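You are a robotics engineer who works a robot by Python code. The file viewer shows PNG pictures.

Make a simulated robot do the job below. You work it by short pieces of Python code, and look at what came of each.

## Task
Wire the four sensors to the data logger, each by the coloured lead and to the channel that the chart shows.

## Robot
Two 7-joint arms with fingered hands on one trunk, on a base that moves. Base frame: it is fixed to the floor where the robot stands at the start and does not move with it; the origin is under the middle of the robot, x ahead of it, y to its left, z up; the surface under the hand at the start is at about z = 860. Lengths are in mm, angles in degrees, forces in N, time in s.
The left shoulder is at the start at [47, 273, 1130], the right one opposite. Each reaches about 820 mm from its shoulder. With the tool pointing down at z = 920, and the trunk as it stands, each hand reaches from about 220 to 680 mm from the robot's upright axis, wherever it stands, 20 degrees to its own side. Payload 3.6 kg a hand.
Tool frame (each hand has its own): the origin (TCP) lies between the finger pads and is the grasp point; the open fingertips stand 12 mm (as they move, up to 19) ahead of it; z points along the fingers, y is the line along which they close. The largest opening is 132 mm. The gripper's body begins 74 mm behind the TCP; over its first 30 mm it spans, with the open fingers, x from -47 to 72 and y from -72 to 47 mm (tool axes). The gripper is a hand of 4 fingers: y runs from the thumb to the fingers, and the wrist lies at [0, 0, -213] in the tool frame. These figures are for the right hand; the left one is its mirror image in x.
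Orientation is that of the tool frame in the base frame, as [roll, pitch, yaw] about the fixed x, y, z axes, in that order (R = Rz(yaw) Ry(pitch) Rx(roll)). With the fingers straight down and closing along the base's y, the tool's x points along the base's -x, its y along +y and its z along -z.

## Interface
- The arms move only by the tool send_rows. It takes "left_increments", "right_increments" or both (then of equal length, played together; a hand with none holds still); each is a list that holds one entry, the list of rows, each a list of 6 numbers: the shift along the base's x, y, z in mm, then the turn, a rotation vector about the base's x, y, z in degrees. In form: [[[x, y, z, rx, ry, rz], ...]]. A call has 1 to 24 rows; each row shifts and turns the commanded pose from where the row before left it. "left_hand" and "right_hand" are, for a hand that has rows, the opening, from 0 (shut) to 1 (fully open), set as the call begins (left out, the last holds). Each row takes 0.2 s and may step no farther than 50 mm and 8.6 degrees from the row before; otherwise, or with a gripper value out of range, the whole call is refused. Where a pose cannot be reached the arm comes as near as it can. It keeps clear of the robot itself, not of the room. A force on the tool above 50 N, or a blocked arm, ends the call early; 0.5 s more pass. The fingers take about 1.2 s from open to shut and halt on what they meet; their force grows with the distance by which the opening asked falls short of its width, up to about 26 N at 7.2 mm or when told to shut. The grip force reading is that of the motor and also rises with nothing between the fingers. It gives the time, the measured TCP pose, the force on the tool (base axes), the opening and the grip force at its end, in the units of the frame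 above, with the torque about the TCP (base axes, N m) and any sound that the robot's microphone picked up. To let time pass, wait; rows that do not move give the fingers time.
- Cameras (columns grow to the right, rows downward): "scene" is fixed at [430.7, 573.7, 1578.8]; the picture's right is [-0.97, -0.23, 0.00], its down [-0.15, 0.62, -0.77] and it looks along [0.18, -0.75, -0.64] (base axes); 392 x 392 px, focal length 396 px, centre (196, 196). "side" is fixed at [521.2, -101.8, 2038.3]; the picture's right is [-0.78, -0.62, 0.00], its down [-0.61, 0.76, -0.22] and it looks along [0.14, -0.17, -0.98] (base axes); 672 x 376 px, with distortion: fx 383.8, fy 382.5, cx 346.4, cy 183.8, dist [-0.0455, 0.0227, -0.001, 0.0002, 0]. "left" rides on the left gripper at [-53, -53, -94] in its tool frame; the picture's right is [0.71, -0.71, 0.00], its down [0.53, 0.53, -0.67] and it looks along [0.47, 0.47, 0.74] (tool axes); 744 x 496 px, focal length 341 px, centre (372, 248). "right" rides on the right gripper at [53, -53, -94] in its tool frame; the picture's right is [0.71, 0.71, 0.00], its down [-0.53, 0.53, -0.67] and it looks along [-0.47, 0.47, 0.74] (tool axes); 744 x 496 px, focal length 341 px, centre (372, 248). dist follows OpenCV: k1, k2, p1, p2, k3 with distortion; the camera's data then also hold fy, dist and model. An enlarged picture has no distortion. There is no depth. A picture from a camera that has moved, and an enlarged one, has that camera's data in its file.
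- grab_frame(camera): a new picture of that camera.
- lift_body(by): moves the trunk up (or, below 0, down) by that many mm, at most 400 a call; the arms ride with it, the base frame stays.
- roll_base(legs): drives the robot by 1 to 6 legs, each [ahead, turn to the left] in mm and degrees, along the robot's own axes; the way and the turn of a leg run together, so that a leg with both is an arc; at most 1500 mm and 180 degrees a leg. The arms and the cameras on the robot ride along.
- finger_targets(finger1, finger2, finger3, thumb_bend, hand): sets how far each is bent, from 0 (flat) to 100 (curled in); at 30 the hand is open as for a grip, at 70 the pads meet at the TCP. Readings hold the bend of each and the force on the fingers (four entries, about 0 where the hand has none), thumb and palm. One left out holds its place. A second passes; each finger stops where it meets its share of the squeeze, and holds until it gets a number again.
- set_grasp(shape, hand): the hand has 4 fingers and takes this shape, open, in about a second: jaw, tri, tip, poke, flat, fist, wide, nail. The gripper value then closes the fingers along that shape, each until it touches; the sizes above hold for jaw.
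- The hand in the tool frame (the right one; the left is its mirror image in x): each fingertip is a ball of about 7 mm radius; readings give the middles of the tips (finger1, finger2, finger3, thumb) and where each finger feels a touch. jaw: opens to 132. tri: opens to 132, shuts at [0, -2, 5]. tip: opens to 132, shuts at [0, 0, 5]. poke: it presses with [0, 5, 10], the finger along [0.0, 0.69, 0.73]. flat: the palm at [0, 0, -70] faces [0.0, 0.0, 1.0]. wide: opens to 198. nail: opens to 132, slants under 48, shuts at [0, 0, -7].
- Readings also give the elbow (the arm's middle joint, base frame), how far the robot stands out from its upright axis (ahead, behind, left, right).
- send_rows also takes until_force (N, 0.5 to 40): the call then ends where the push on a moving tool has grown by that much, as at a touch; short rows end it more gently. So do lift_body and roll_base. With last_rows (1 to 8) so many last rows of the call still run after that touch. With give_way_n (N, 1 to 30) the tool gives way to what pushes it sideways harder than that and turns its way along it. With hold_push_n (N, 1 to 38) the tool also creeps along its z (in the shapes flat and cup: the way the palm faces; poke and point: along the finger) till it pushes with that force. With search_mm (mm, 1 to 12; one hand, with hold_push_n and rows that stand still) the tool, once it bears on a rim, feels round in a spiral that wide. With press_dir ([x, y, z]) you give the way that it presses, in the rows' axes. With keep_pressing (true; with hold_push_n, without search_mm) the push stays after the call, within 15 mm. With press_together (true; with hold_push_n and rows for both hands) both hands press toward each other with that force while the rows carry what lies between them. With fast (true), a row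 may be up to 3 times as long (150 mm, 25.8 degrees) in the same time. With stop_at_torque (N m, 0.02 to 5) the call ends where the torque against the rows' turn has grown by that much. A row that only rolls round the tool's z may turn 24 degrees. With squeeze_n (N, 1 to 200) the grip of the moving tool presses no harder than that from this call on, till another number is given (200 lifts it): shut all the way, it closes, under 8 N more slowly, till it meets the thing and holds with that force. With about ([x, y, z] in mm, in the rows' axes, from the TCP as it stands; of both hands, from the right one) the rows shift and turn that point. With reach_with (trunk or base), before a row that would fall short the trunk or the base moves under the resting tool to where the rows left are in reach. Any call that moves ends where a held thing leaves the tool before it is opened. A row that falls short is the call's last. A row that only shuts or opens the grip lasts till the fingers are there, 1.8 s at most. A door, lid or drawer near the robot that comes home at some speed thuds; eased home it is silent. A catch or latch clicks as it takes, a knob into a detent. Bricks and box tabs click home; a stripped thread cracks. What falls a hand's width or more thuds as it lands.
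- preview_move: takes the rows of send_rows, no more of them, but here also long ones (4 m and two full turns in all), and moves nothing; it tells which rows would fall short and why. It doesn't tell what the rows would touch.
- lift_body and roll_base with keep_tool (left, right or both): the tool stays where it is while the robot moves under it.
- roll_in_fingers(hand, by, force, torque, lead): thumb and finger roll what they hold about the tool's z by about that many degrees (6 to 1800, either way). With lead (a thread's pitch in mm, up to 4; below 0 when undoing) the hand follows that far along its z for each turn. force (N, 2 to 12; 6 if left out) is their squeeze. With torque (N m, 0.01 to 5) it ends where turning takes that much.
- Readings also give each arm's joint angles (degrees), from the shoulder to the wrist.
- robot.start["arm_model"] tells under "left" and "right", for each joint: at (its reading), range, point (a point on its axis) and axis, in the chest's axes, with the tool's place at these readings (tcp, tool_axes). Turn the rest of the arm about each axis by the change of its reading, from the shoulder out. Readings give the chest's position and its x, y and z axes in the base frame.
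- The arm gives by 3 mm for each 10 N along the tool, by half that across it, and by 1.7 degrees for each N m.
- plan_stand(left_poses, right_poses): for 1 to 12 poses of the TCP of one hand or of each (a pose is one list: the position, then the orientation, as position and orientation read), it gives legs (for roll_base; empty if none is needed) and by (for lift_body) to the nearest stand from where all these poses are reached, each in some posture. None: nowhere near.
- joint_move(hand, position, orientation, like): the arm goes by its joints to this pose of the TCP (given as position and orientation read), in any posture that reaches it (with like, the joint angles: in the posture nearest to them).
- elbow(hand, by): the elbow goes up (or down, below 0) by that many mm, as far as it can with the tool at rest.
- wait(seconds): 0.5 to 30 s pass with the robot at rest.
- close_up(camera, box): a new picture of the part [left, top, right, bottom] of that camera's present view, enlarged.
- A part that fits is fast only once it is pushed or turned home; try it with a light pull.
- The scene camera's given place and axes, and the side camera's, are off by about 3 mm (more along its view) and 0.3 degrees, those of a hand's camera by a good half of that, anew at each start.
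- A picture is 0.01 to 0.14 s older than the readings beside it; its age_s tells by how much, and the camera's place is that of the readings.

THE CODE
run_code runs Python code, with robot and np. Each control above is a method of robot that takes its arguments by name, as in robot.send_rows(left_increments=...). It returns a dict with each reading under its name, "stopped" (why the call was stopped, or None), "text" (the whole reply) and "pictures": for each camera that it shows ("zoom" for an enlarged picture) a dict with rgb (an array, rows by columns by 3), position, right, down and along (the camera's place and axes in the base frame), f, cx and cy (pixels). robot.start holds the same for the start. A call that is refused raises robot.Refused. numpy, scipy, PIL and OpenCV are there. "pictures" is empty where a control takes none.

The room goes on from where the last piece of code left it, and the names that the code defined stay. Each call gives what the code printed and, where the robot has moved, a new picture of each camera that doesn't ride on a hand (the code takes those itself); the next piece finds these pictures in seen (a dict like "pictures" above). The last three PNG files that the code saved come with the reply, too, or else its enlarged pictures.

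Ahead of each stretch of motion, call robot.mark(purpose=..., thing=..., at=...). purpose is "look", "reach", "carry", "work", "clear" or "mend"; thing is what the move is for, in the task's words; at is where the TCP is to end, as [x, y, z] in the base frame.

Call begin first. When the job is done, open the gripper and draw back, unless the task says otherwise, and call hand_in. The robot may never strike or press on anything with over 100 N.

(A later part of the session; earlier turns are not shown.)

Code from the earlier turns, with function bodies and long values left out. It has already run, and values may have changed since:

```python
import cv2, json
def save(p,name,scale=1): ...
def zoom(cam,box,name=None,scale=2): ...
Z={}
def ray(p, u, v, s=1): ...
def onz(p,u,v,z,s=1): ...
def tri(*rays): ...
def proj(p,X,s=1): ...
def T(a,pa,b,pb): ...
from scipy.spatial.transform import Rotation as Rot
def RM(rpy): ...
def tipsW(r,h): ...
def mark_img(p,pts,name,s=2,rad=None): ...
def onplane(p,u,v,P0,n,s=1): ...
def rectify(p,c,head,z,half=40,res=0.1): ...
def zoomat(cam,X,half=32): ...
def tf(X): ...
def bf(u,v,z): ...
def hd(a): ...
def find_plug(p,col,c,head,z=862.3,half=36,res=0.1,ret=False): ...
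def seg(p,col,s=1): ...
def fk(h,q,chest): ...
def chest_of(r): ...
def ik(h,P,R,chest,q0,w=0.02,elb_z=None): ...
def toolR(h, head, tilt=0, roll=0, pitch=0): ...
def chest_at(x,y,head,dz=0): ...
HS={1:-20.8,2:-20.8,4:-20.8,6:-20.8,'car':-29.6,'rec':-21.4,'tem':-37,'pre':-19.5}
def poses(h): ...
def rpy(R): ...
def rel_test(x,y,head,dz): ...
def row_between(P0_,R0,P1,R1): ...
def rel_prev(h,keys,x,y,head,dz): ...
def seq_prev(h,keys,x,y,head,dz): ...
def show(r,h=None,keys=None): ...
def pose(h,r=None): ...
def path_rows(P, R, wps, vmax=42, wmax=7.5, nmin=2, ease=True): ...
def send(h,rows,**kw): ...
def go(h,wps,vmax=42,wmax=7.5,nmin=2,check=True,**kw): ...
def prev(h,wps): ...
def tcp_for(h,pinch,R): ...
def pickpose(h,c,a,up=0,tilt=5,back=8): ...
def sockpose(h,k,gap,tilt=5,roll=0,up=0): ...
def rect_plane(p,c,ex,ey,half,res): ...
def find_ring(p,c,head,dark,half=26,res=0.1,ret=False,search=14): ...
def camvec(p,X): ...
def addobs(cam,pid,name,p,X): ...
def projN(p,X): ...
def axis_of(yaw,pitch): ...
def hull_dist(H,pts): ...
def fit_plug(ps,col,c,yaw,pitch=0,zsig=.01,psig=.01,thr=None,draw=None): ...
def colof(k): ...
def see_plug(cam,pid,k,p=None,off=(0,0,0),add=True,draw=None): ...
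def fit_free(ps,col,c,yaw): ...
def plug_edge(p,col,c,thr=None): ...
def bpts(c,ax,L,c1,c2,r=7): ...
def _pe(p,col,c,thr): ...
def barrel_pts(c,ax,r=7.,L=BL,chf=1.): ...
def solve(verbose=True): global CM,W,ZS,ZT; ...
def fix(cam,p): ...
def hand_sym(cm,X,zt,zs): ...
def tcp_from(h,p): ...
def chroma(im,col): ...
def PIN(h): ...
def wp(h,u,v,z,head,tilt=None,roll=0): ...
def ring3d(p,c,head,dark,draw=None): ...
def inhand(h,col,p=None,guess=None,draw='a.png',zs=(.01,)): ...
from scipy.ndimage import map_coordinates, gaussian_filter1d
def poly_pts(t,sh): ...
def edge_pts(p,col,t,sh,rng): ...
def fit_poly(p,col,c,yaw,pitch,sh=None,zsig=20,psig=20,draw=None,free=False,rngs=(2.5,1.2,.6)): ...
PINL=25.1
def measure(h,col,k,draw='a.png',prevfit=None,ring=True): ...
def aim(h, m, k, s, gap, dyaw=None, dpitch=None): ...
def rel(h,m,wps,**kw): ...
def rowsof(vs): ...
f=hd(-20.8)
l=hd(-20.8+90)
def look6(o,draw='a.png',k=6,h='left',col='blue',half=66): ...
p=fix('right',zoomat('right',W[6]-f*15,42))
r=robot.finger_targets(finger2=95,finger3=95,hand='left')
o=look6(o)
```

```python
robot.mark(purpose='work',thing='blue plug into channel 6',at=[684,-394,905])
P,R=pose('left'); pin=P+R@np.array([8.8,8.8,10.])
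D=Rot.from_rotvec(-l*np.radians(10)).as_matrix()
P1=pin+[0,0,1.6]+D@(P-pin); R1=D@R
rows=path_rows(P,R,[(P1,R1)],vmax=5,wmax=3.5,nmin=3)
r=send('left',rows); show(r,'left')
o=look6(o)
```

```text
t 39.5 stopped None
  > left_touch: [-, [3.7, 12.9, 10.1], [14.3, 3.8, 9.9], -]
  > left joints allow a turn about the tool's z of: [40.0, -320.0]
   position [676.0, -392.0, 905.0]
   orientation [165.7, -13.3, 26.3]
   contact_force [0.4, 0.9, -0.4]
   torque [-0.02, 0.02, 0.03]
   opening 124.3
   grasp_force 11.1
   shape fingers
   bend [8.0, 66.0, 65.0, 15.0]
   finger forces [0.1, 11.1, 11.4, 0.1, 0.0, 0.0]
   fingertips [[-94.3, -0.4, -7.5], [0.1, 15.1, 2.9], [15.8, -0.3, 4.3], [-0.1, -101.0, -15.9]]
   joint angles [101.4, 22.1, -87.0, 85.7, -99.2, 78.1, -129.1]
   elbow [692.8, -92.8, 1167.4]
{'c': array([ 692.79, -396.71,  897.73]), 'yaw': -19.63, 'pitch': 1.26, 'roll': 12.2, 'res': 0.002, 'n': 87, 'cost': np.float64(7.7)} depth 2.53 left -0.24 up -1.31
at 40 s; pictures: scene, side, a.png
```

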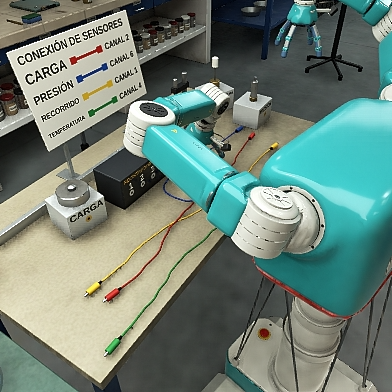

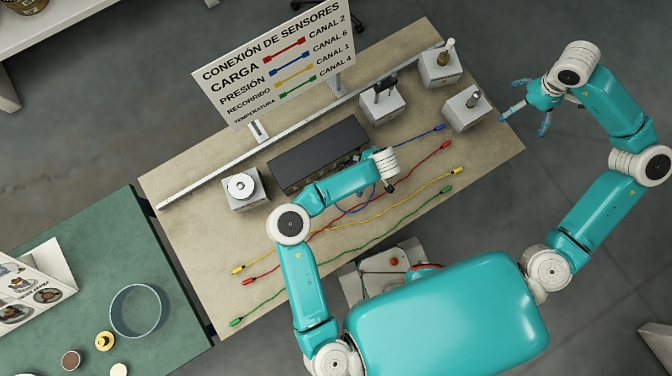

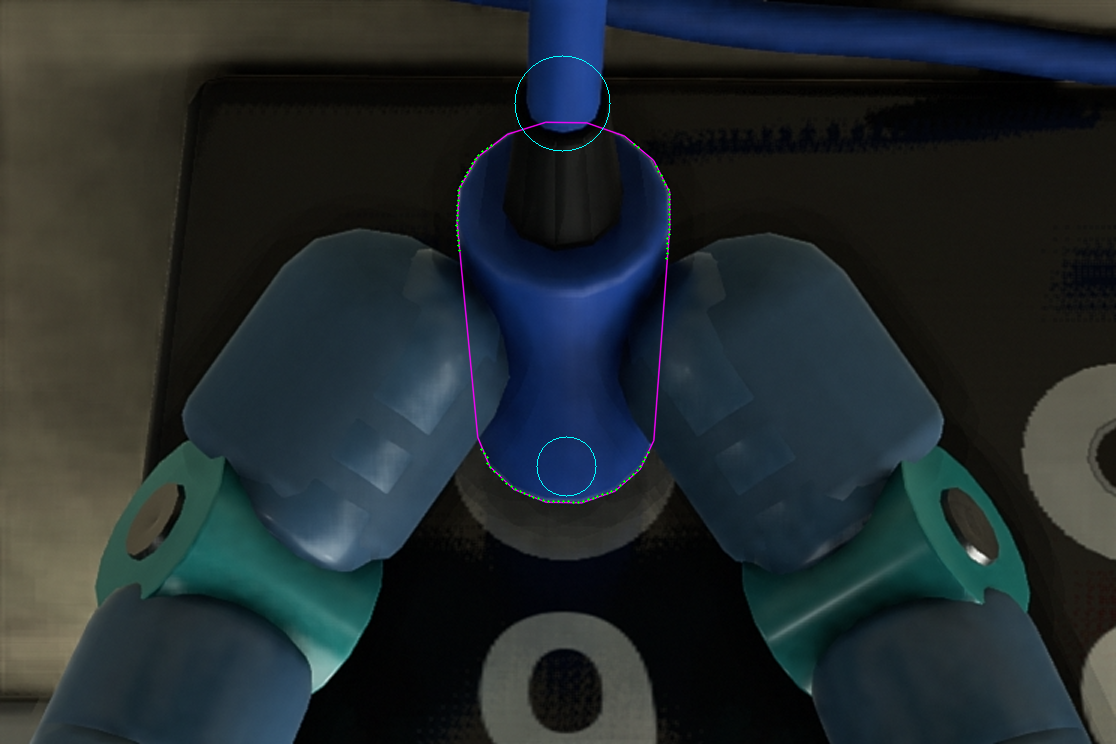

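```python
def gap_of(p,o,k):
    ax=axis_of(o['yaw'],o['pitch']); ex=hd(HS[k]+90); ez=np.array([0,0,1.]); dark=isinstance(k,int)
    g=np.asarray(p['rgb']).astype(np.float32).mean(2) if dark else chroma(p['rgb'],'yellow'); g=cv2.GaussianBlur(g,(0,0),.8)
    if dark: g=np.log(g+8)
    a=np.radians(np.arange(-45,46,3.)); cir=np.sin(a)[:,None]*ex+np.cos(a)[:,None]*ez; ss=np.arange(14.5,32,.05); sc=[]
    for s in ss:
        c=o['c']+ax*s; v=[]
        for rr in(8.8,9.3):
            u=projN(p,c+cir*rr); v.append(map_coordinates(g,[u[:,1]-.5,u[:,0]-.5],order=1))
        sc.append(np.median(v[0]-v[1]))
    sc=gaussian_filter1d(np.array(sc),3); return round(float(ss[np.argmax(sc)]-15.65),2),round(float(sc.max()),2)
def look6(o,draw='a.png',k=6,h='left',col='blue',half=66):
    p=fix(h,zoomat(h,o['c'],half)); o=fit_poly(p,col,o['c'],o['yaw'],o['pitch'],draw=draw,psig=3); tip=o['c']+axis_of(o['yaw'],o['pitch'])*PINL
    print({a:o[a] for a in('c','yaw','pitch','res','n')},'depth %.2f left %.2f up %.2f'%((tip-W[k])@hd(HS[k]),(tip-W[k])@hd(HS[k]+90),(tip-W[k])[2]),'gap',gap_of(p,o,k)); return o
o=look6(o)
r=send('left',rowsof([f*1.0]*10),until_force=15); show(r,'left'); print('push',np.array(r['left_contact_force'])@f)
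o=look6(o)
```

```text
{'c': array([ 692.79, -396.72,  897.73]), 'yaw': -19.68, 'pitch': 1.25, 'res': 0.003, 'n': 88} depth 2.53 left -0.27 up -1.31 gap (5.25, 1.29)
t 42.0 stopped None
  > left_touch: [-, [4.7, 14.2, 10.5], [12.8, 4.2, 10.3], -]
  > left joints allow a turn about the tool's z of: [40.0, -330.0]
   position [683.7, -395.1, 905.3]
   orientation [165.9, -13.6, 26.1]
   contact_force [-4.6, 2.6, 0.5]
   torque [0.03, -0.03, 0.02]
   opening 124.3
   grasp_force 14.9
   shape fingers
   bend [8.0, 65.0, 66.0, 15.0]
   finger forces [0.0, 13.9, 15.3, 0.0, 0.0, 0.0]
   fingertips [[-94.3, -0.4, -7.5], [-0.1, 15.6, 3.2], [15.2, -0.3, 2.9], [-0.1, -101.0, -15.9]]
   joint angles [101.3, 21.7, -87.1, 83.7, -99.0, 78.1, -130.9]
   elbow [687.4, -93.7, 1162.9]
push -5.223476213682823
{'c': array([ 694.77, -398.5 ,  898.25]), 'yaw': -16.21, 'pitch': 1.8, 'res': 0.002, 'n': 91} depth 4.94 left 0.28 up -0.55 gap (4.15, 1.19)
at 42 s; pictures: scene, side, a.png
```

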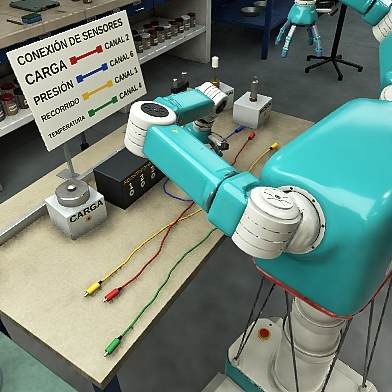

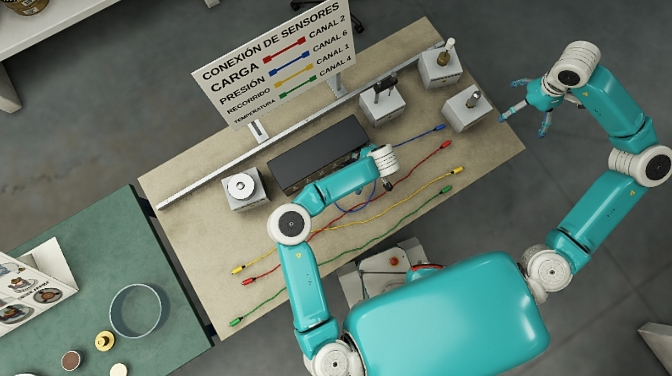

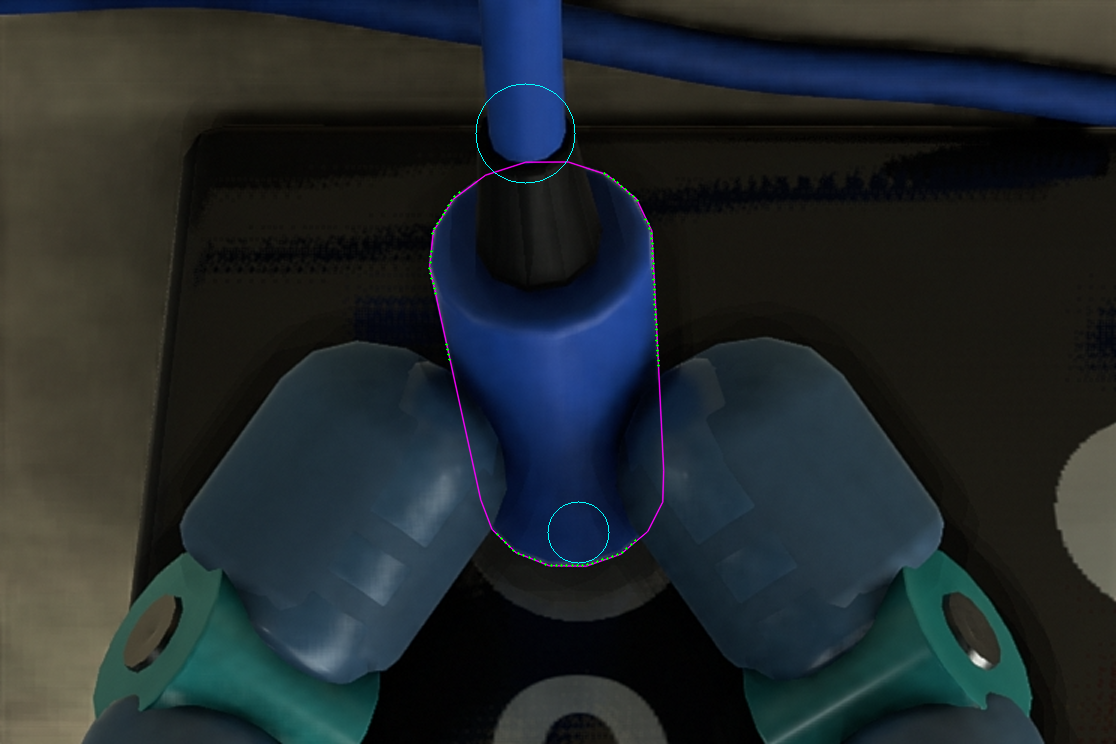

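```python
r=send('left',rowsof([-f*1.0+l*.3]*5+[[0,0,0]]*2)); show(r,'left'); print('pull',np.array(r['left_mean force'])@f)
o=look6(o)
```

```text
t 43.9 stopped None
  > left_mean force: [2.77, -1.34, 0.05]
  > left_touch: [-, [3.0, 13.4, 8.8], [12.4, 4.5, 10.1], -]
  > right_mean force: [0.44, 0.23, -0.49]
  > left joints allow a turn about the tool's z of: [40.0, -320.0]
   position [683.0, -394.2, 905.8]
   orientation [165.7, -13.7, 26.2]
   contact_force [2.3, -1.0, 0.9]
   torque [0.01, -0.02, 0.01]
   opening 124.3
   grasp_force 8.8
   shape fingers
   bend [8.0, 66.0, 66.0, 15.0]
   finger forces [0.1, 8.8, 8.8, 0.0, 0.1, 0.1]
   fingertips [[-94.3, -0.4, -7.5], [0.0, 14.5, 2.9], [15.2, -0.3, 2.9], [-0.1, -101.0, -15.9]]
   joint angles [101.4, 21.9, -87.2, 84.3, -99.3, 78.1, -130.4]
   elbow [690.7, -93.6, 1164.2]
pull 3.065310453243864
{'c': array([ 694.95, -396.84,  899.8 ]), 'yaw': -20.1, 'pitch': 1.21, 'res': 0.007, 'n': 99} depth 4.61 left 0.19 up 0.75 gap (4.2, 1.19)
at 44 s; pictures: scene, side, a.png
```

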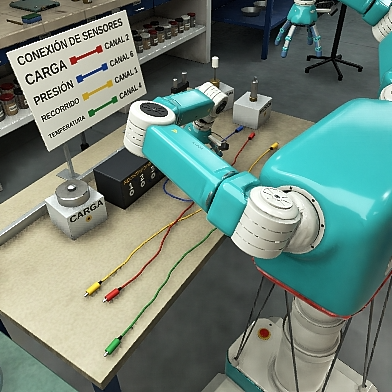

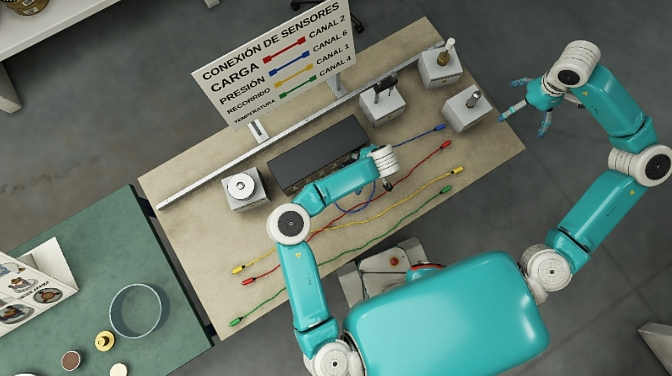

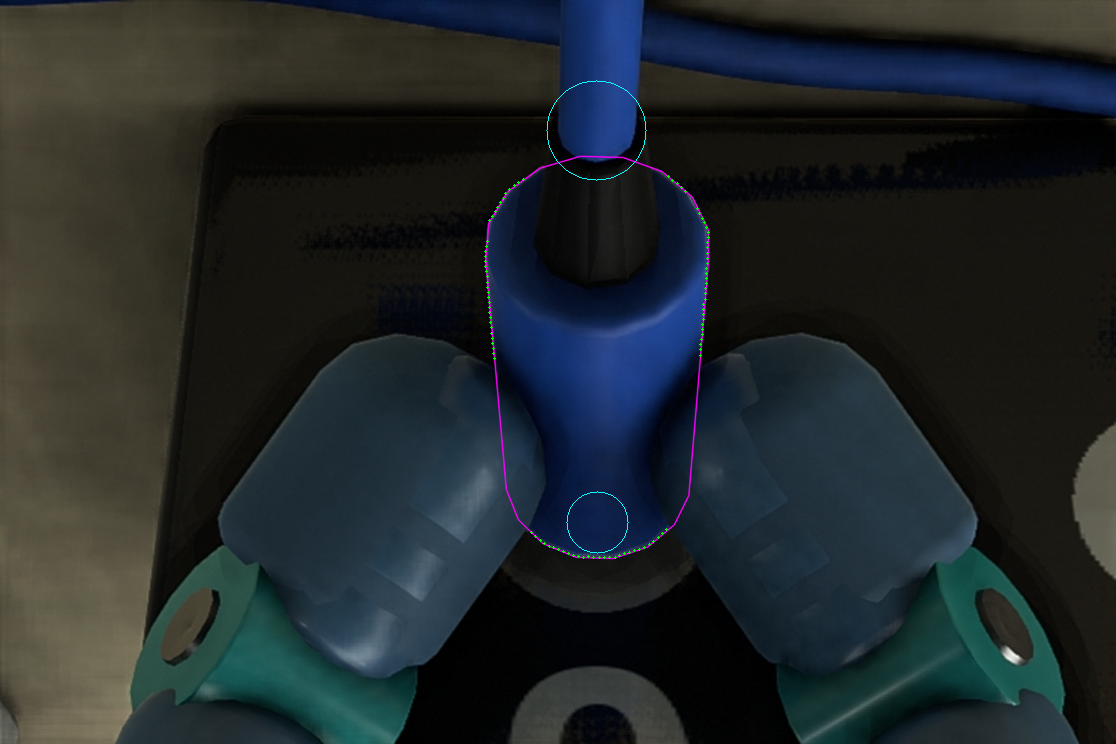

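```python
r=send('left',rowsof([f*1.0,f*1.0])); 
r=robot.finger_targets(finger1=62,thumb_bend=55,hand='left'); show(r,'left',['bend','fingertips','finger forces'])
r=robot.wait(seconds=0.8); show(r,'left')
p=robot.grab_frame(camera='left')['pictures']['left']; save(p,'b.png',1.5)
```

```text
t 46.3 stopped None
  > left_mean force: [2.14, -1.82, 0.19]
  > left_touch: [-, [2.7, 12.8, 8.6], [13.3, 3.9, 10.1], -]
  > right_mean force: [0.0, -0.11, -0.16]
   bend [46.0, 67.0, 66.0, 56.0]
   fingertips [[-43.9, -0.1, 12.2], [0.0, 14.5, 2.9], [15.2, -0.3, 2.9], [0.2, -41.4, 9.2]]
   finger forces [0.1, 9.8, 9.0, 0.0, 0.0, 0.1]
t 47.1 stopped None
  > left_mean force: [1.93, -1.45, -0.08]
  > left_touch: [-, [2.6, 13.2, 9.7], [14.5, 4.3, 10.1], -]
  > right_mean force: [-0.17, 0.01, -0.2]
   position [684.9, -393.0, 904.6]
   orientation [165.6, -13.8, 26.2]
   contact_force [1.7, -2.1, 0.3]
   torque [-0.04, -0.02, -0.03]
   opening 40.9
   grasp_force 10.1
   shape fingers
   bend [48.0, 67.0, 66.0, 56.0]
   finger forces [0.0, 9.8, 9.0, 0.0, 0.0, 0.0]
   fingertips [[-39.3, -0.6, 12.5], [0.0, 14.5, 2.9], [15.2, -0.3, 2.9], [-0.3, -38.2, 8.4]]
   joint angles [101.4, 22.1, -87.2, 84.5, -99.3, 78.0, -130.4]
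   elbow [688.6, -92.1, 1164.3]
at 47 s; pictures: scene, side, b.png
```

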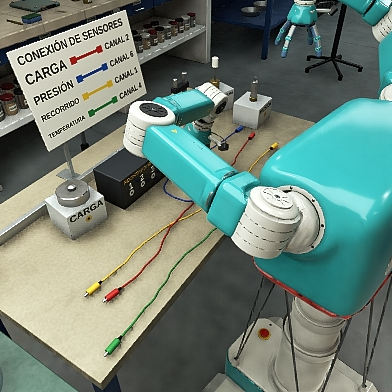

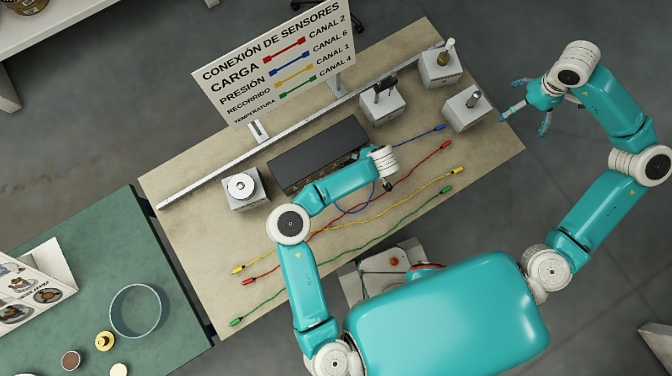

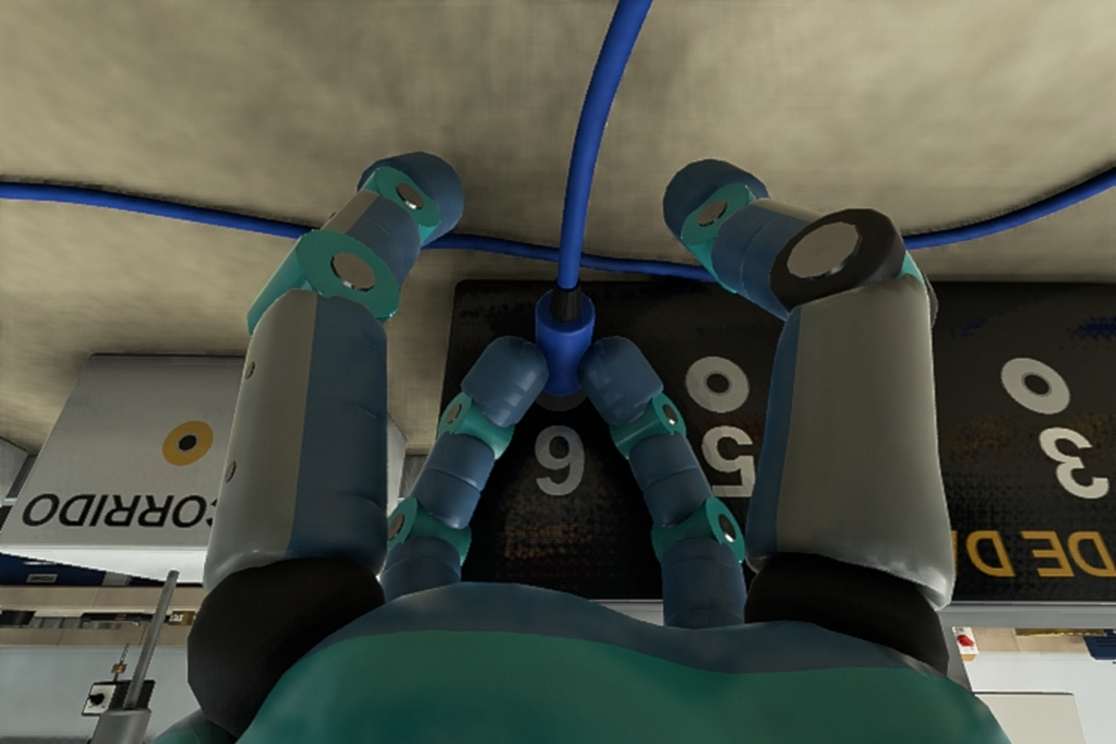

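```python
r=robot.finger_targets(finger1=66,thumb_bend=65,hand='left'); show(r,'left')
p=robot.grab_frame(camera='left')['pictures']['left']; save(p,'b.png',1.5)
```

```text
t 47.9 stopped None
  > left_mean force: [1.89, -1.39, -0.04]
  > left_touch: [-, [2.4, 13.0, 9.5], [14.6, 3.2, 9.9], -]
  > right_mean force: [0.11, -0.08, -0.19]
   position [684.9, -392.9, 904.6]
   orientation [165.6, -13.8, 26.2]
   contact_force [1.8, -1.6, 0.6]
   torque [-0.01, 0.01, -0.04]
   opening 6.9
   grasp_force 9.2
   shape fingers
   bend [64.0, 67.0, 66.0, 65.0]
   finger forces [0.0, 9.8, 8.9, 0.0, 0.1, 0.0]
   fingertips [[-15.3, -0.1, 6.1], [0.0, 14.5, 2.9], [15.2, -0.3, 2.9], [-0.7, -15.3, 6.3]]
   joint angles [101.4, 22.1, -87.2, 84.5, -99.3, 78.0, -130.4]
   elbow [688.6, -92.1, 1164.3]
at 48 s; pictures: scene, side, b.png
```

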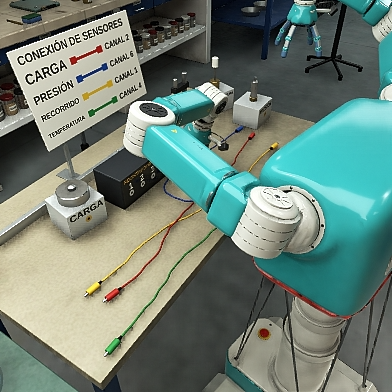

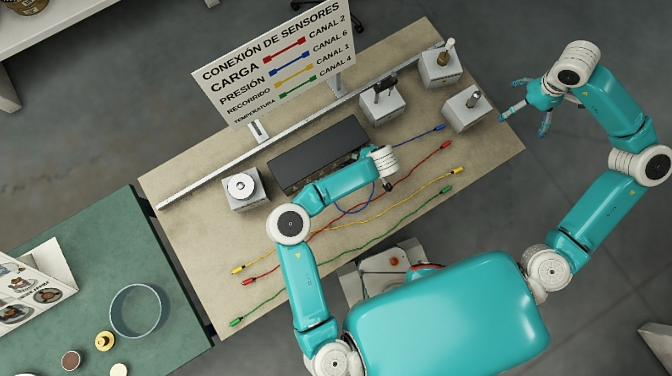

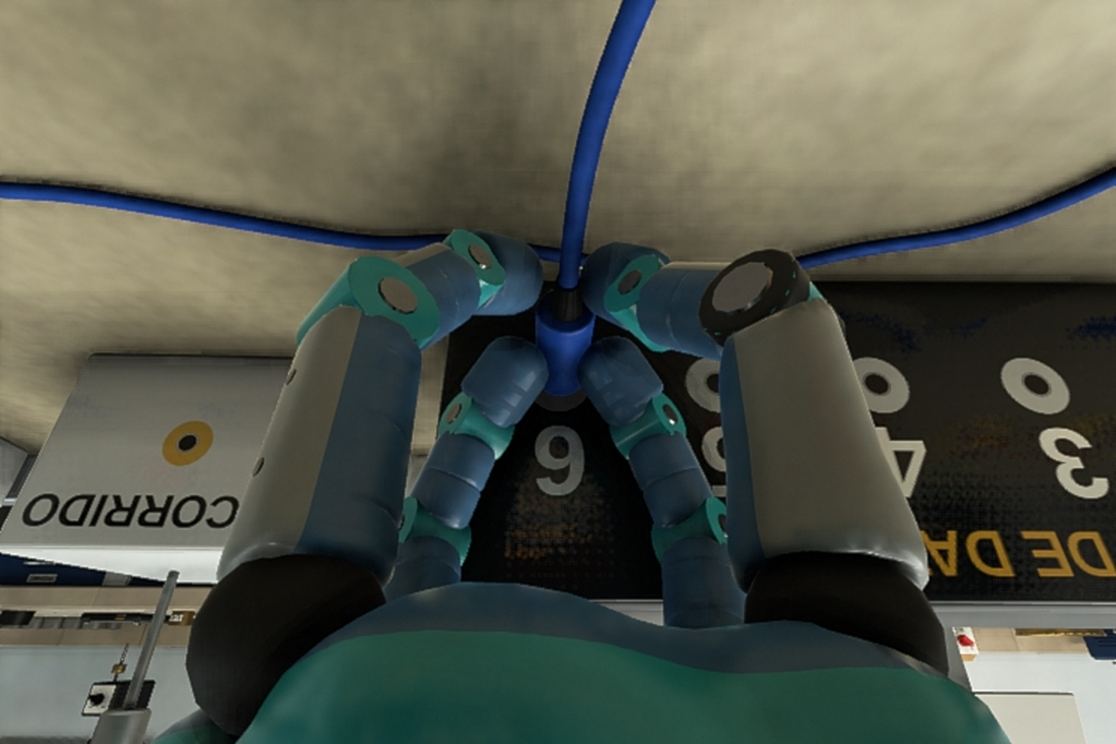

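```python
r=robot.finger_targets(finger1=76,thumb_bend=76,hand='left'); show(r,'left')
p=fix('left',zoomat('left',o['c'],66)); save(p,'a.png',1.5)
```

```text
t 48.8 stopped None
  > left_mean force: [-1.0, 0.02, 0.41]
  > left_touch: [[-8.2, -2.0, 4.9], [3.3, 13.8, 10.3], [13.0, 4.2, 9.9], [-0.1, -6.1, 6.4]]
  > right_mean force: [0.07, -0.1, -0.1]
   position [683.1, -392.2, 905.5]
   orientation [165.7, -13.8, 26.1]
   contact_force [-2.8, 1.5, 0.3]
   torque [0.02, -0.03, -0.01]
   opening 0.0
   grasp_force 22.6
   shape fingers
   bend [68.0, 66.0, 66.0, 69.0]
   finger forces [10.0, 11.4, 6.8, 0.0, 18.0, 0.1]
   fingertips [[-11.2, -0.4, 5.4], [-1.0, 16.1, 3.0], [15.2, -0.3, 2.9], [-0.9, -8.8, 6.4]]
   joint angles [101.4, 22.1, -87.2, 84.8, -99.2, 78.1, -130.2]
   elbow [688.6, -92.1, 1164.3]
at 49 s; pictures: scene, side, a.png
```

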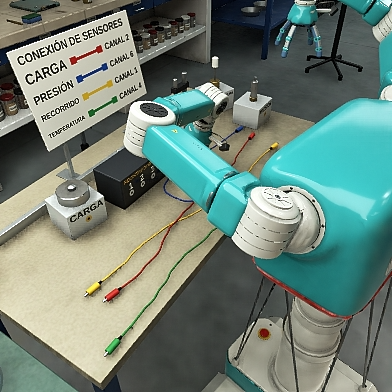

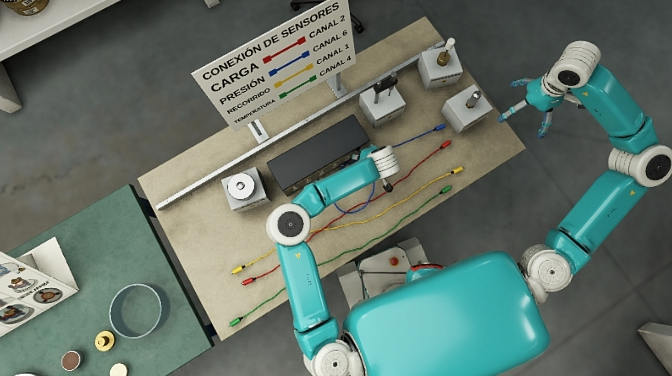

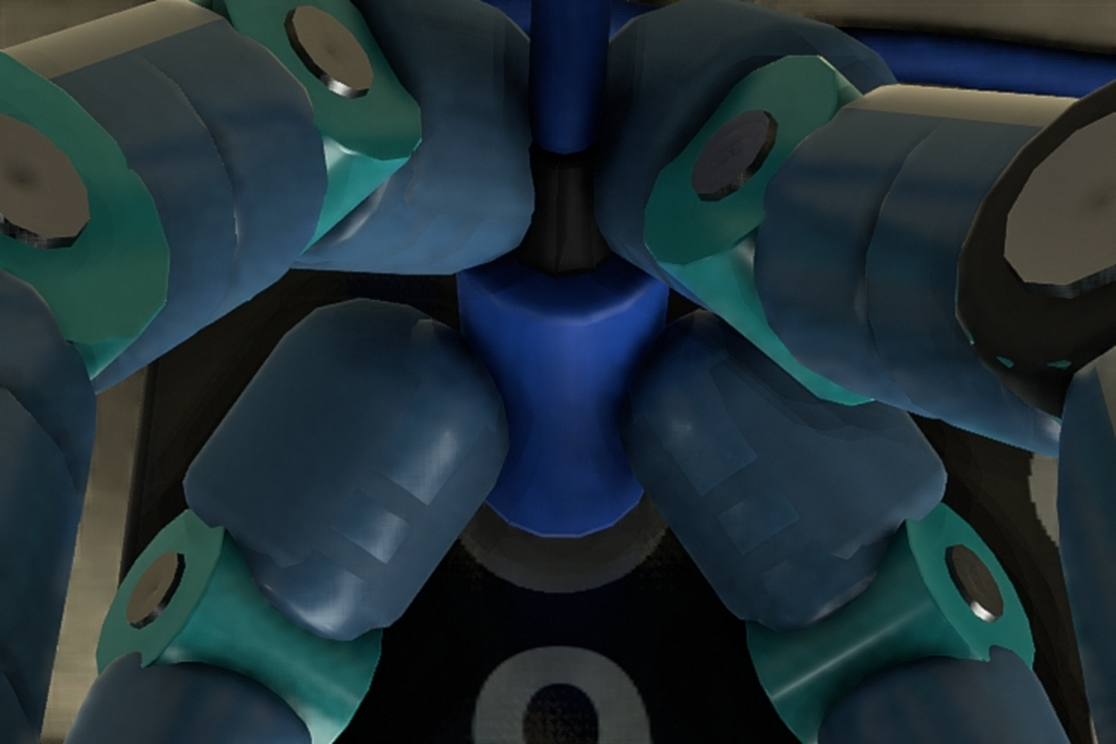

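```python
r=send('left',rowsof([f*1.2]*12),until_force=18); show(r,'left'); print('push',np.array(r['left_contact_force'])@f)
p=fix('left',zoomat('left',o['c']+f*2,66)); save(p,'a.png',1.5)
```

```text
t 51.7 stopped None
  > left_touch: [[-8.2, -2.5, 4.0], [3.9, 14.3, 9.5], [13.0, 3.6, 10.2], [-1.3, -5.6, 6.4]]
  > left joints allow a turn about the tool's z of: [30.0, -330.0]
  > heard: snap
   position [690.3, -396.7, 905.6]
   orientation [166.1, -13.4, 25.9]
   contact_force [-10.8, 5.7, 0.1]
   torque [0.02, 0.06, 0.08]
   opening 0.0
   grasp_force 25.5
   shape fingers
   bend [68.0, 66.0, 66.0, 70.0]
   finger forces [10.6, 11.2, 10.8, 0.0, 18.7, 0.0]
   fingertips [[-11.2, -0.4, 5.4], [-1.0, 16.1, 3.0], [15.2, -0.3, 2.9], [-0.9, -8.8, 6.4]]
   joint angles [101.1, 21.6, -87.0, 81.8, -98.4, 77.8, -132.7]
   elbow [692.8, -96.0, 1161.2]
push -12.120226990803339
at 52 s; pictures: scene, side, a.png
```

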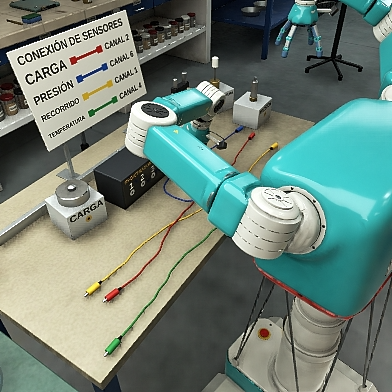

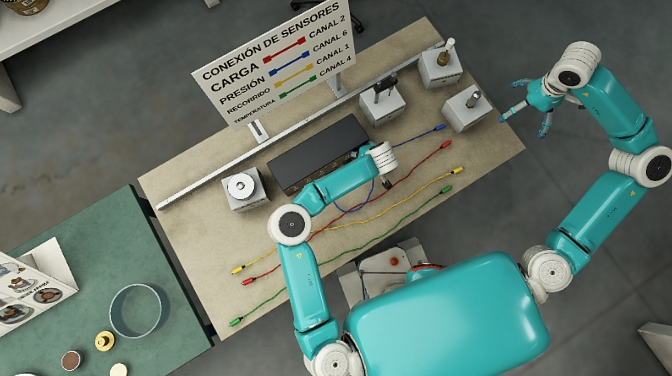

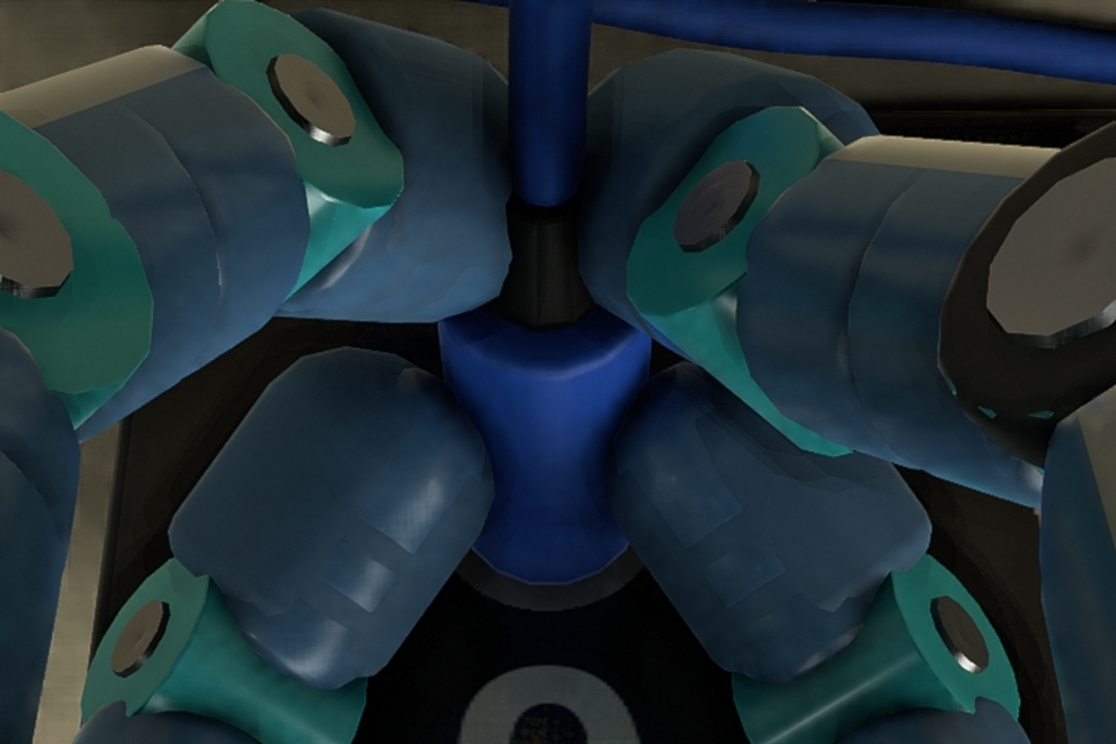

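```python
r=send('left',rowsof([-f*2.5,-f*2.5,-f*1.5,-f*1.0,[0,0,0],[0,0,0]])); show(r,'left',['position','finger forces']); print('pull',np.array(r['left_mean force'])@f)
p=fix('left',zoomat('left',o['c']+f*2,66)); save(p,'a.png',1.5)
for k in (1,2):
    p=fix('scene',zoomat('scene',W[k])); rr=find_ring(p,W[k],HS[k],True,search=8); print(k,rr[0]-W[k],rr[1:])
p=zoom('side',[268,112,380,176]); save(p,'b.png',1.5)
pz=fix('side',p); 
pts=[onz(fix('side',Z['sd_log']),*uv,960,2) for uv in[(184,688),(1217,100),(0,360)]]
mark_img(pz,pts,'b.png',1.5)
```

```text
t 52.9 stopped None
  > left_mean force: [-1.83, -0.77, 1.46]
  > left_touch: [[-6.7, -2.5, 3.6], [3.9, 14.4, 9.2], [12.8, 4.6, 9.0], [-0.2, -5.8, 6.1]]
  > right_mean force: [-0.31, -0.12, -0.05]
  > left joints allow a turn about the tool's z of: [40.0, -330.0]
   position [690.0, -396.4, 904.3]
   finger forces [10.8, 11.3, 6.7, 0.0, 17.9, 0.0]
pull -1.437298626750441
1 [-0.98 -2.57 -1.24] (np.float64(8.862881032441775), 0.10819523201646408)
2 [-0.57 -1.5   0.07] (np.float64(8.912947633227569), 0.08370914291201625)
at 53 s; pictures: scene, side, a.png, b.png
```

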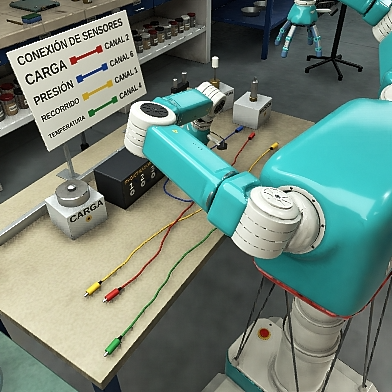

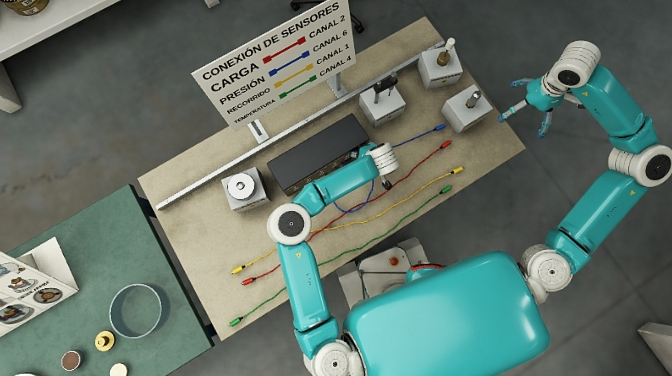

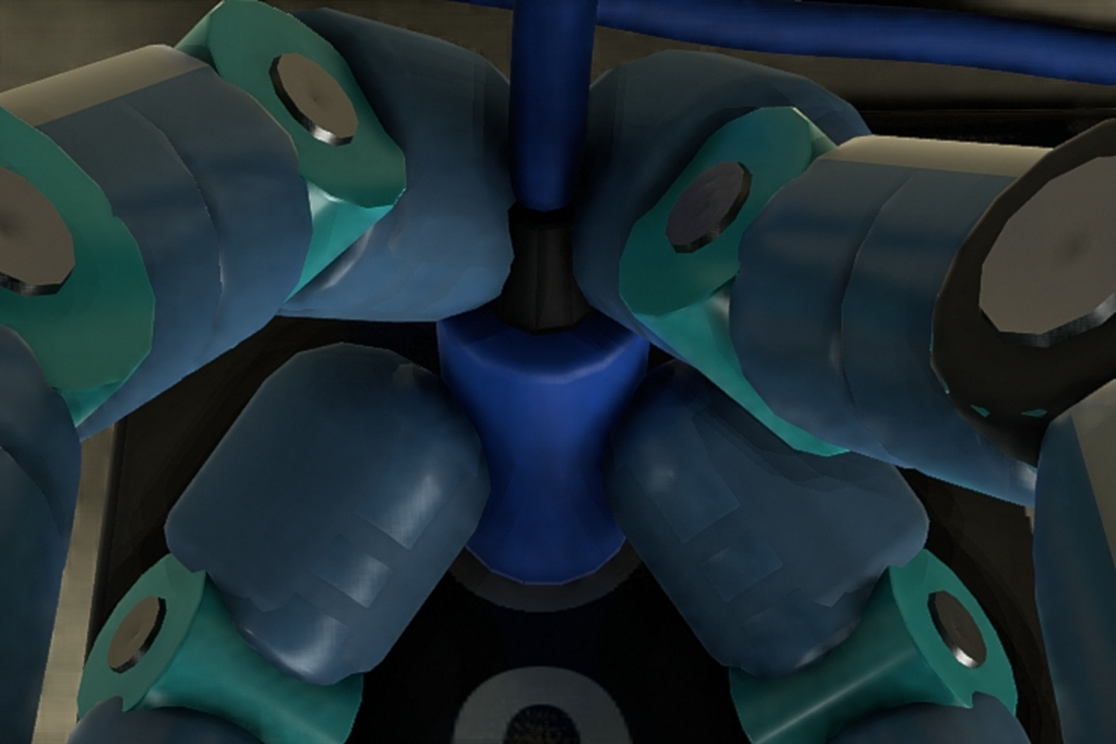

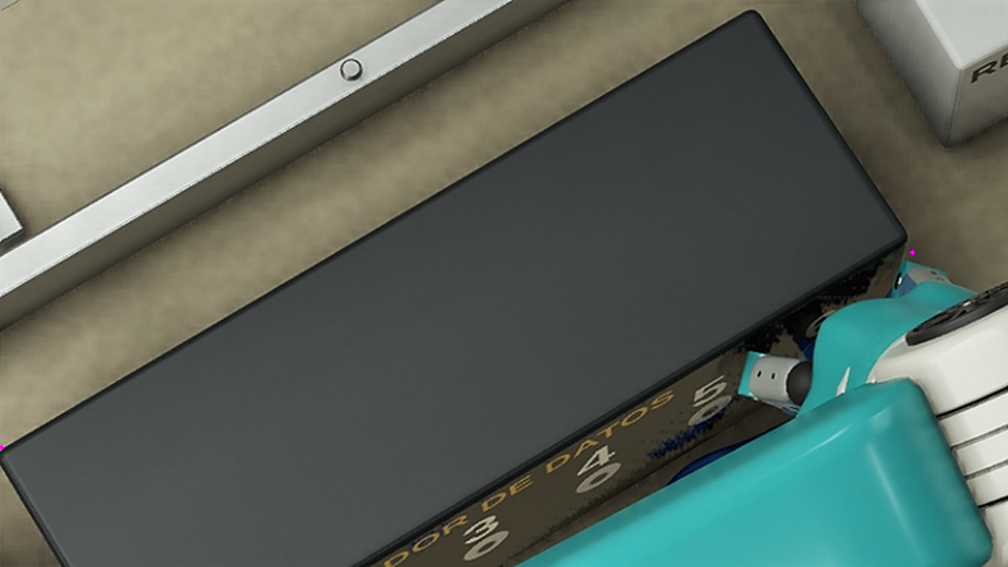

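```python
r=send('left',rowsof([-f*2.0+l*.7,-f*1.5,[0,0,0],[0,0,0]])); show(r,'left',['position','finger forces']); print('pull',np.array(r['left_mean force'])@f)
p=fix('left',zoomat('left',o['c']+f*2,66)); save(p,'a.png',1.5)
```

```text
t 53.8 stopped None
  > left_mean force: [1.76, -4.26, 1.24]
  > left_touch: [[-7.2, -2.1, 4.3], [4.4, 14.1, 9.8], [11.7, 4.1, 9.3], [-0.3, -6.3, 6.1]]
  > right_mean force: [-0.26, 0.24, 0.12]
  > left joints allow a turn about the tool's z of: [40.0, -330.0]
   position [689.9, -396.3, 905.4]
   finger forces [11.1, 13.7, 6.1, 0.0, 17.3, 0.1]
pull 3.158048850315649
at 54 s; pictures: scene, side, a.png
```

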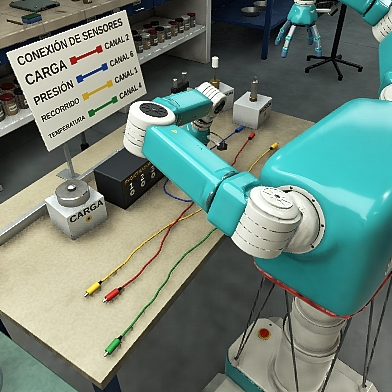

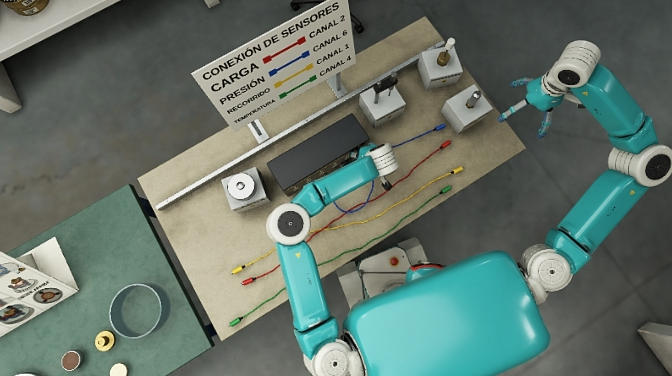

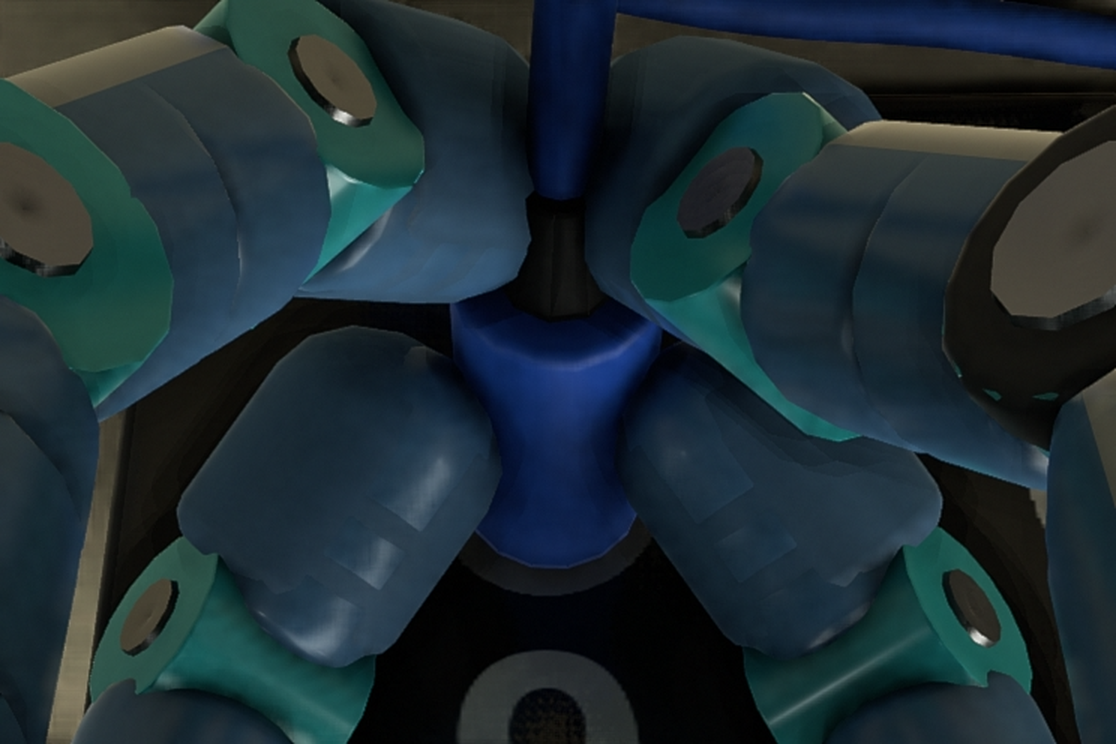

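```python
TILT=12
c,a=W['yellowL'],65.7
robot.mark(purpose='clear',thing='blue plug in channel 6',at=[float(x) for x in wp('left',760,-120,950,0)[0]])
r=robot.finger_targets(finger1=0,thumb_bend=0,finger2=60,finger3=60,hand='left'); show(r,'left',['position','contact_force','bend','fingertips','finger forces'])
P,R=pose('left'); print(tf(P))
w1=(P-f*12+[0,0,6],R); w2=wp('left',745,-105,965,4,15)
r=go('left',[w1,w2],vmax=28); show(r,'left',['position','contact_force','bend','fingertips','finger forces'])
p=robot.grab_frame(camera='left')['pictures']['left']; save(p,'a.png',1.5)
```

```text
t 55.1 stopped None
  > left_mean force: [0.59, -0.7, 0.33]
  > right_mean force: [-0.01, 0.15, -0.29]
   position [687.1, -393.9, 905.2]
   contact_force [-0.2, -0.3, -0.2]
   bend [38.0, 60.0, 60.0, 33.0]
   fingertips [[-59.2, 0.4, 9.8], [-0.8, 23.2, 4.9], [24.5, 0.1, 5.3], [0.3, -83.8, -1.7]]
   finger forces [0.0, 0.0, 0.0, 0.0, 0.0, 0.1]
[ 781.08 -131.05  905.2 ]
t 56.4 stopped None
  > left joints allow a turn about the tool's z of: [40.0, -300.0]
   position [649.0, -352.4, 970.0]
   contact_force [0.2, 0.0, -0.5]
   bend [5.0, 60.0, 60.0, 6.0]
   fingertips [[-97.4, -0.4, -11.5], [-0.8, 23.2, 4.9], [22.5, -0.5, 5.4], [-0.1, -98.3, -13.0]]
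   finger forces [0.1, 0.0, 0.1, 0.0, 0.0, 0.0]
at 56 s; pictures: scene, side, a.png
```

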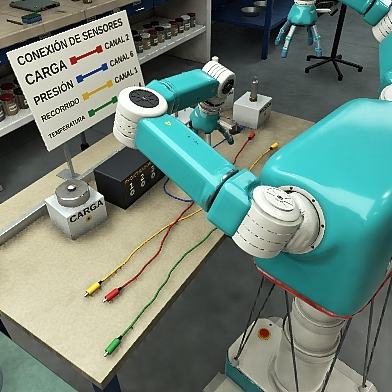

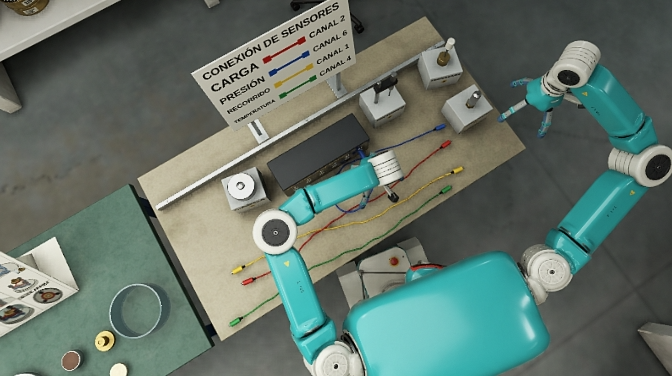

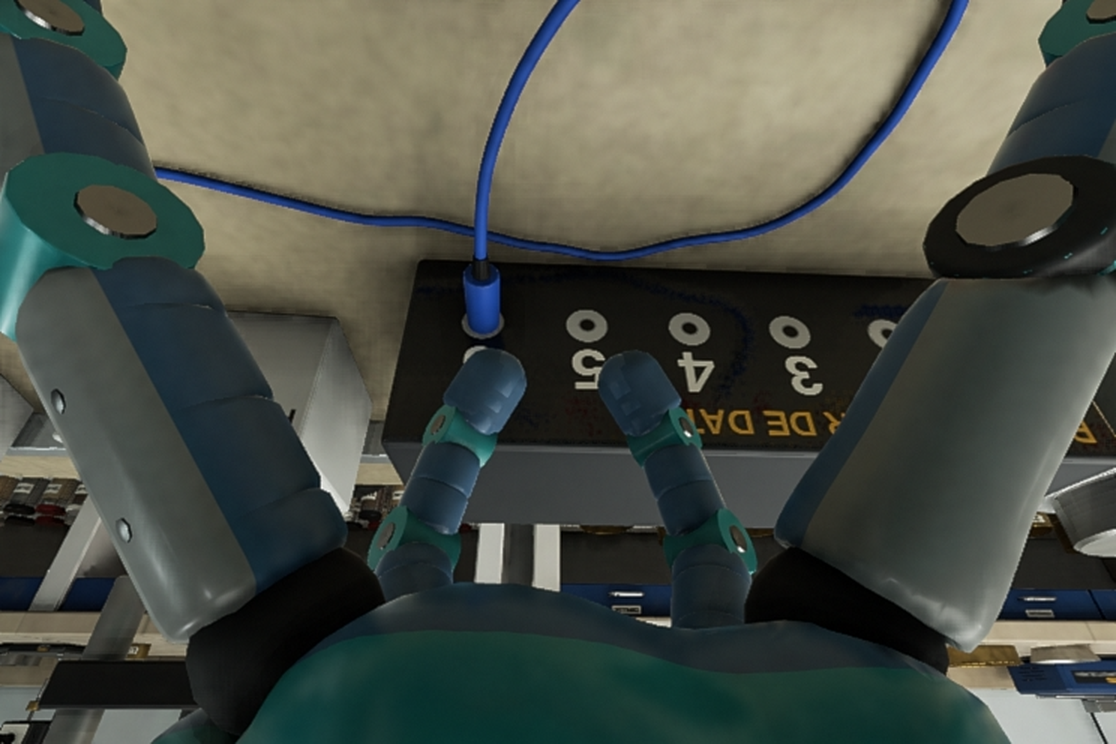

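```python
p=fix('side',zoomat('side',W['yellowL'])); oy=fit_poly(p,'yellow',W['yellowL'],65.7,0,zsig=.01,psig=.01,rngs=(3,1.5,1)); print(oy,W['yellowL'])
c,a=oy['c'],oy['yaw']
def pickpose(h,c,a,up=0,tilt=None,back=1.4):
    R=toolR(h,a,TILT if tilt is None else tilt); return tcp_for(h,np.array(c)-hd(a)*back+[0,0,up],R),R
print(pickpose('left',c,a)[0])
robot.mark(purpose='reach',thing='yellow lead, left plug',at=[float(x) for x in pickpose('left',c,a)[0]])
r=go('left',[wp('left',705,120,975,42),wp('left',692,330,935,80),pickpose('left',c,a,20)]); show(r,'left',['position','orientation','joint angles'])
def plug_at(h,col,c,a,draw='a.png',half=60):
    p=fix(h,zoomat(h,c,half)); o=fit_poly(p,col,c,a,0,zsig=.3,psig=.3,draw=draw); o['P'],o['R']=tcp_from(h,p); o['p']=p
    print({k:o[k] for k in('c','yaw','pitch','res','n')},'moved',o['c']-c); return o
oy=plug_at('left','yellow',c,a)
print('free z',fit_poly(oy['p'],'yellow',c,a,0))
# logger after its small shift
def logger_pose(ks=(1,2,3,4,5)):
    X={}
    for k in ks:
        rs=[]
        for cam in('scene','side'):
            p=fix(cam,zoomat(cam,W[k])); rr=find_ring(p,W[k],HS[k],True,search=14 if cam=='scene' else 22)
            if rr[2]<.3: rs.append((p['position'],(rr[0]-p['position'])/np.linalg.norm(rr[0]-p['position'])))
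            if cam=='scene' and rs: o_,d_=rs[0]; X[k]=o_+d_*(ZS-o_[2])/d_[2]; print(k,'scene',X[k],X[k]-W[k],rr[1:])
        if len(rs)==2: print('   both',tri(*rs))
    return X
LX=logger_pose()
```

```text
{'c': array([777.75, 107.02, 866.63]), 'yaw': 66.55, 'pitch': -0.0, 'roll': 4.2, 'res': 0.171, 'n': 226, 'cost': np.float64(463.4)} [777.58 106.65 866.63]
[771.74  93.18 874.55]
t 59.9 stopped None
  > left joints allow a turn about the tool's z of: [80.0, -250.0]
   position [769.5, 90.1, 897.4]
   orientation [171.4, -8.5, 112.3]
   joint angles [83.6, 100.6, -89.8, 127.4, -91.6, 80.9, -84.1]
{'c': array([776.42, 105.74, 866.48]), 'yaw': 66.24, 'pitch': -0.86, 'res': 0.029, 'n': 190} moved [-1.33 -1.29 -0.14]
free z {'c': array([776.41, 105.74, 866.48]), 'yaw': 66.24, 'pitch': -0.88, 'roll': 22.2, 'res': 0.029, 'n': 190, 'cost': np.float64(53.8)}
1 scene [ 793.86 -189.81  899.53] [-1.64 -1.17 -0.  ] (np.float64(8.864219540324386), 0.1251577009605631)
2 scene [ 778.7  -233.47  899.53] [-0.51 -1.64 -0.05] (np.float64(8.910665716963594), 0.08193002868545562)
3 scene [ 763.46 -276.84  899.53] [ 0.51 -1.87  0.04] (np.float64(8.891172002203623), 0.1068846739086089)
   both (array([ 763.46, -276.75,  899.61]), [0.033656714046006925, 0.03365671404573075])
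4 scene [ 748.32 -320.24  899.53] [ 1.63 -2.38  0.  ] (np.float64(8.925708404117605), 0.07582536987190025)
5 scene [ 733.15 -363.81  899.53] [ 2.75 -2.75  0.03] (np.float64(8.78247746025938), 0.11964697063694096)
at 60 s; pictures: scene, side, a.png
```

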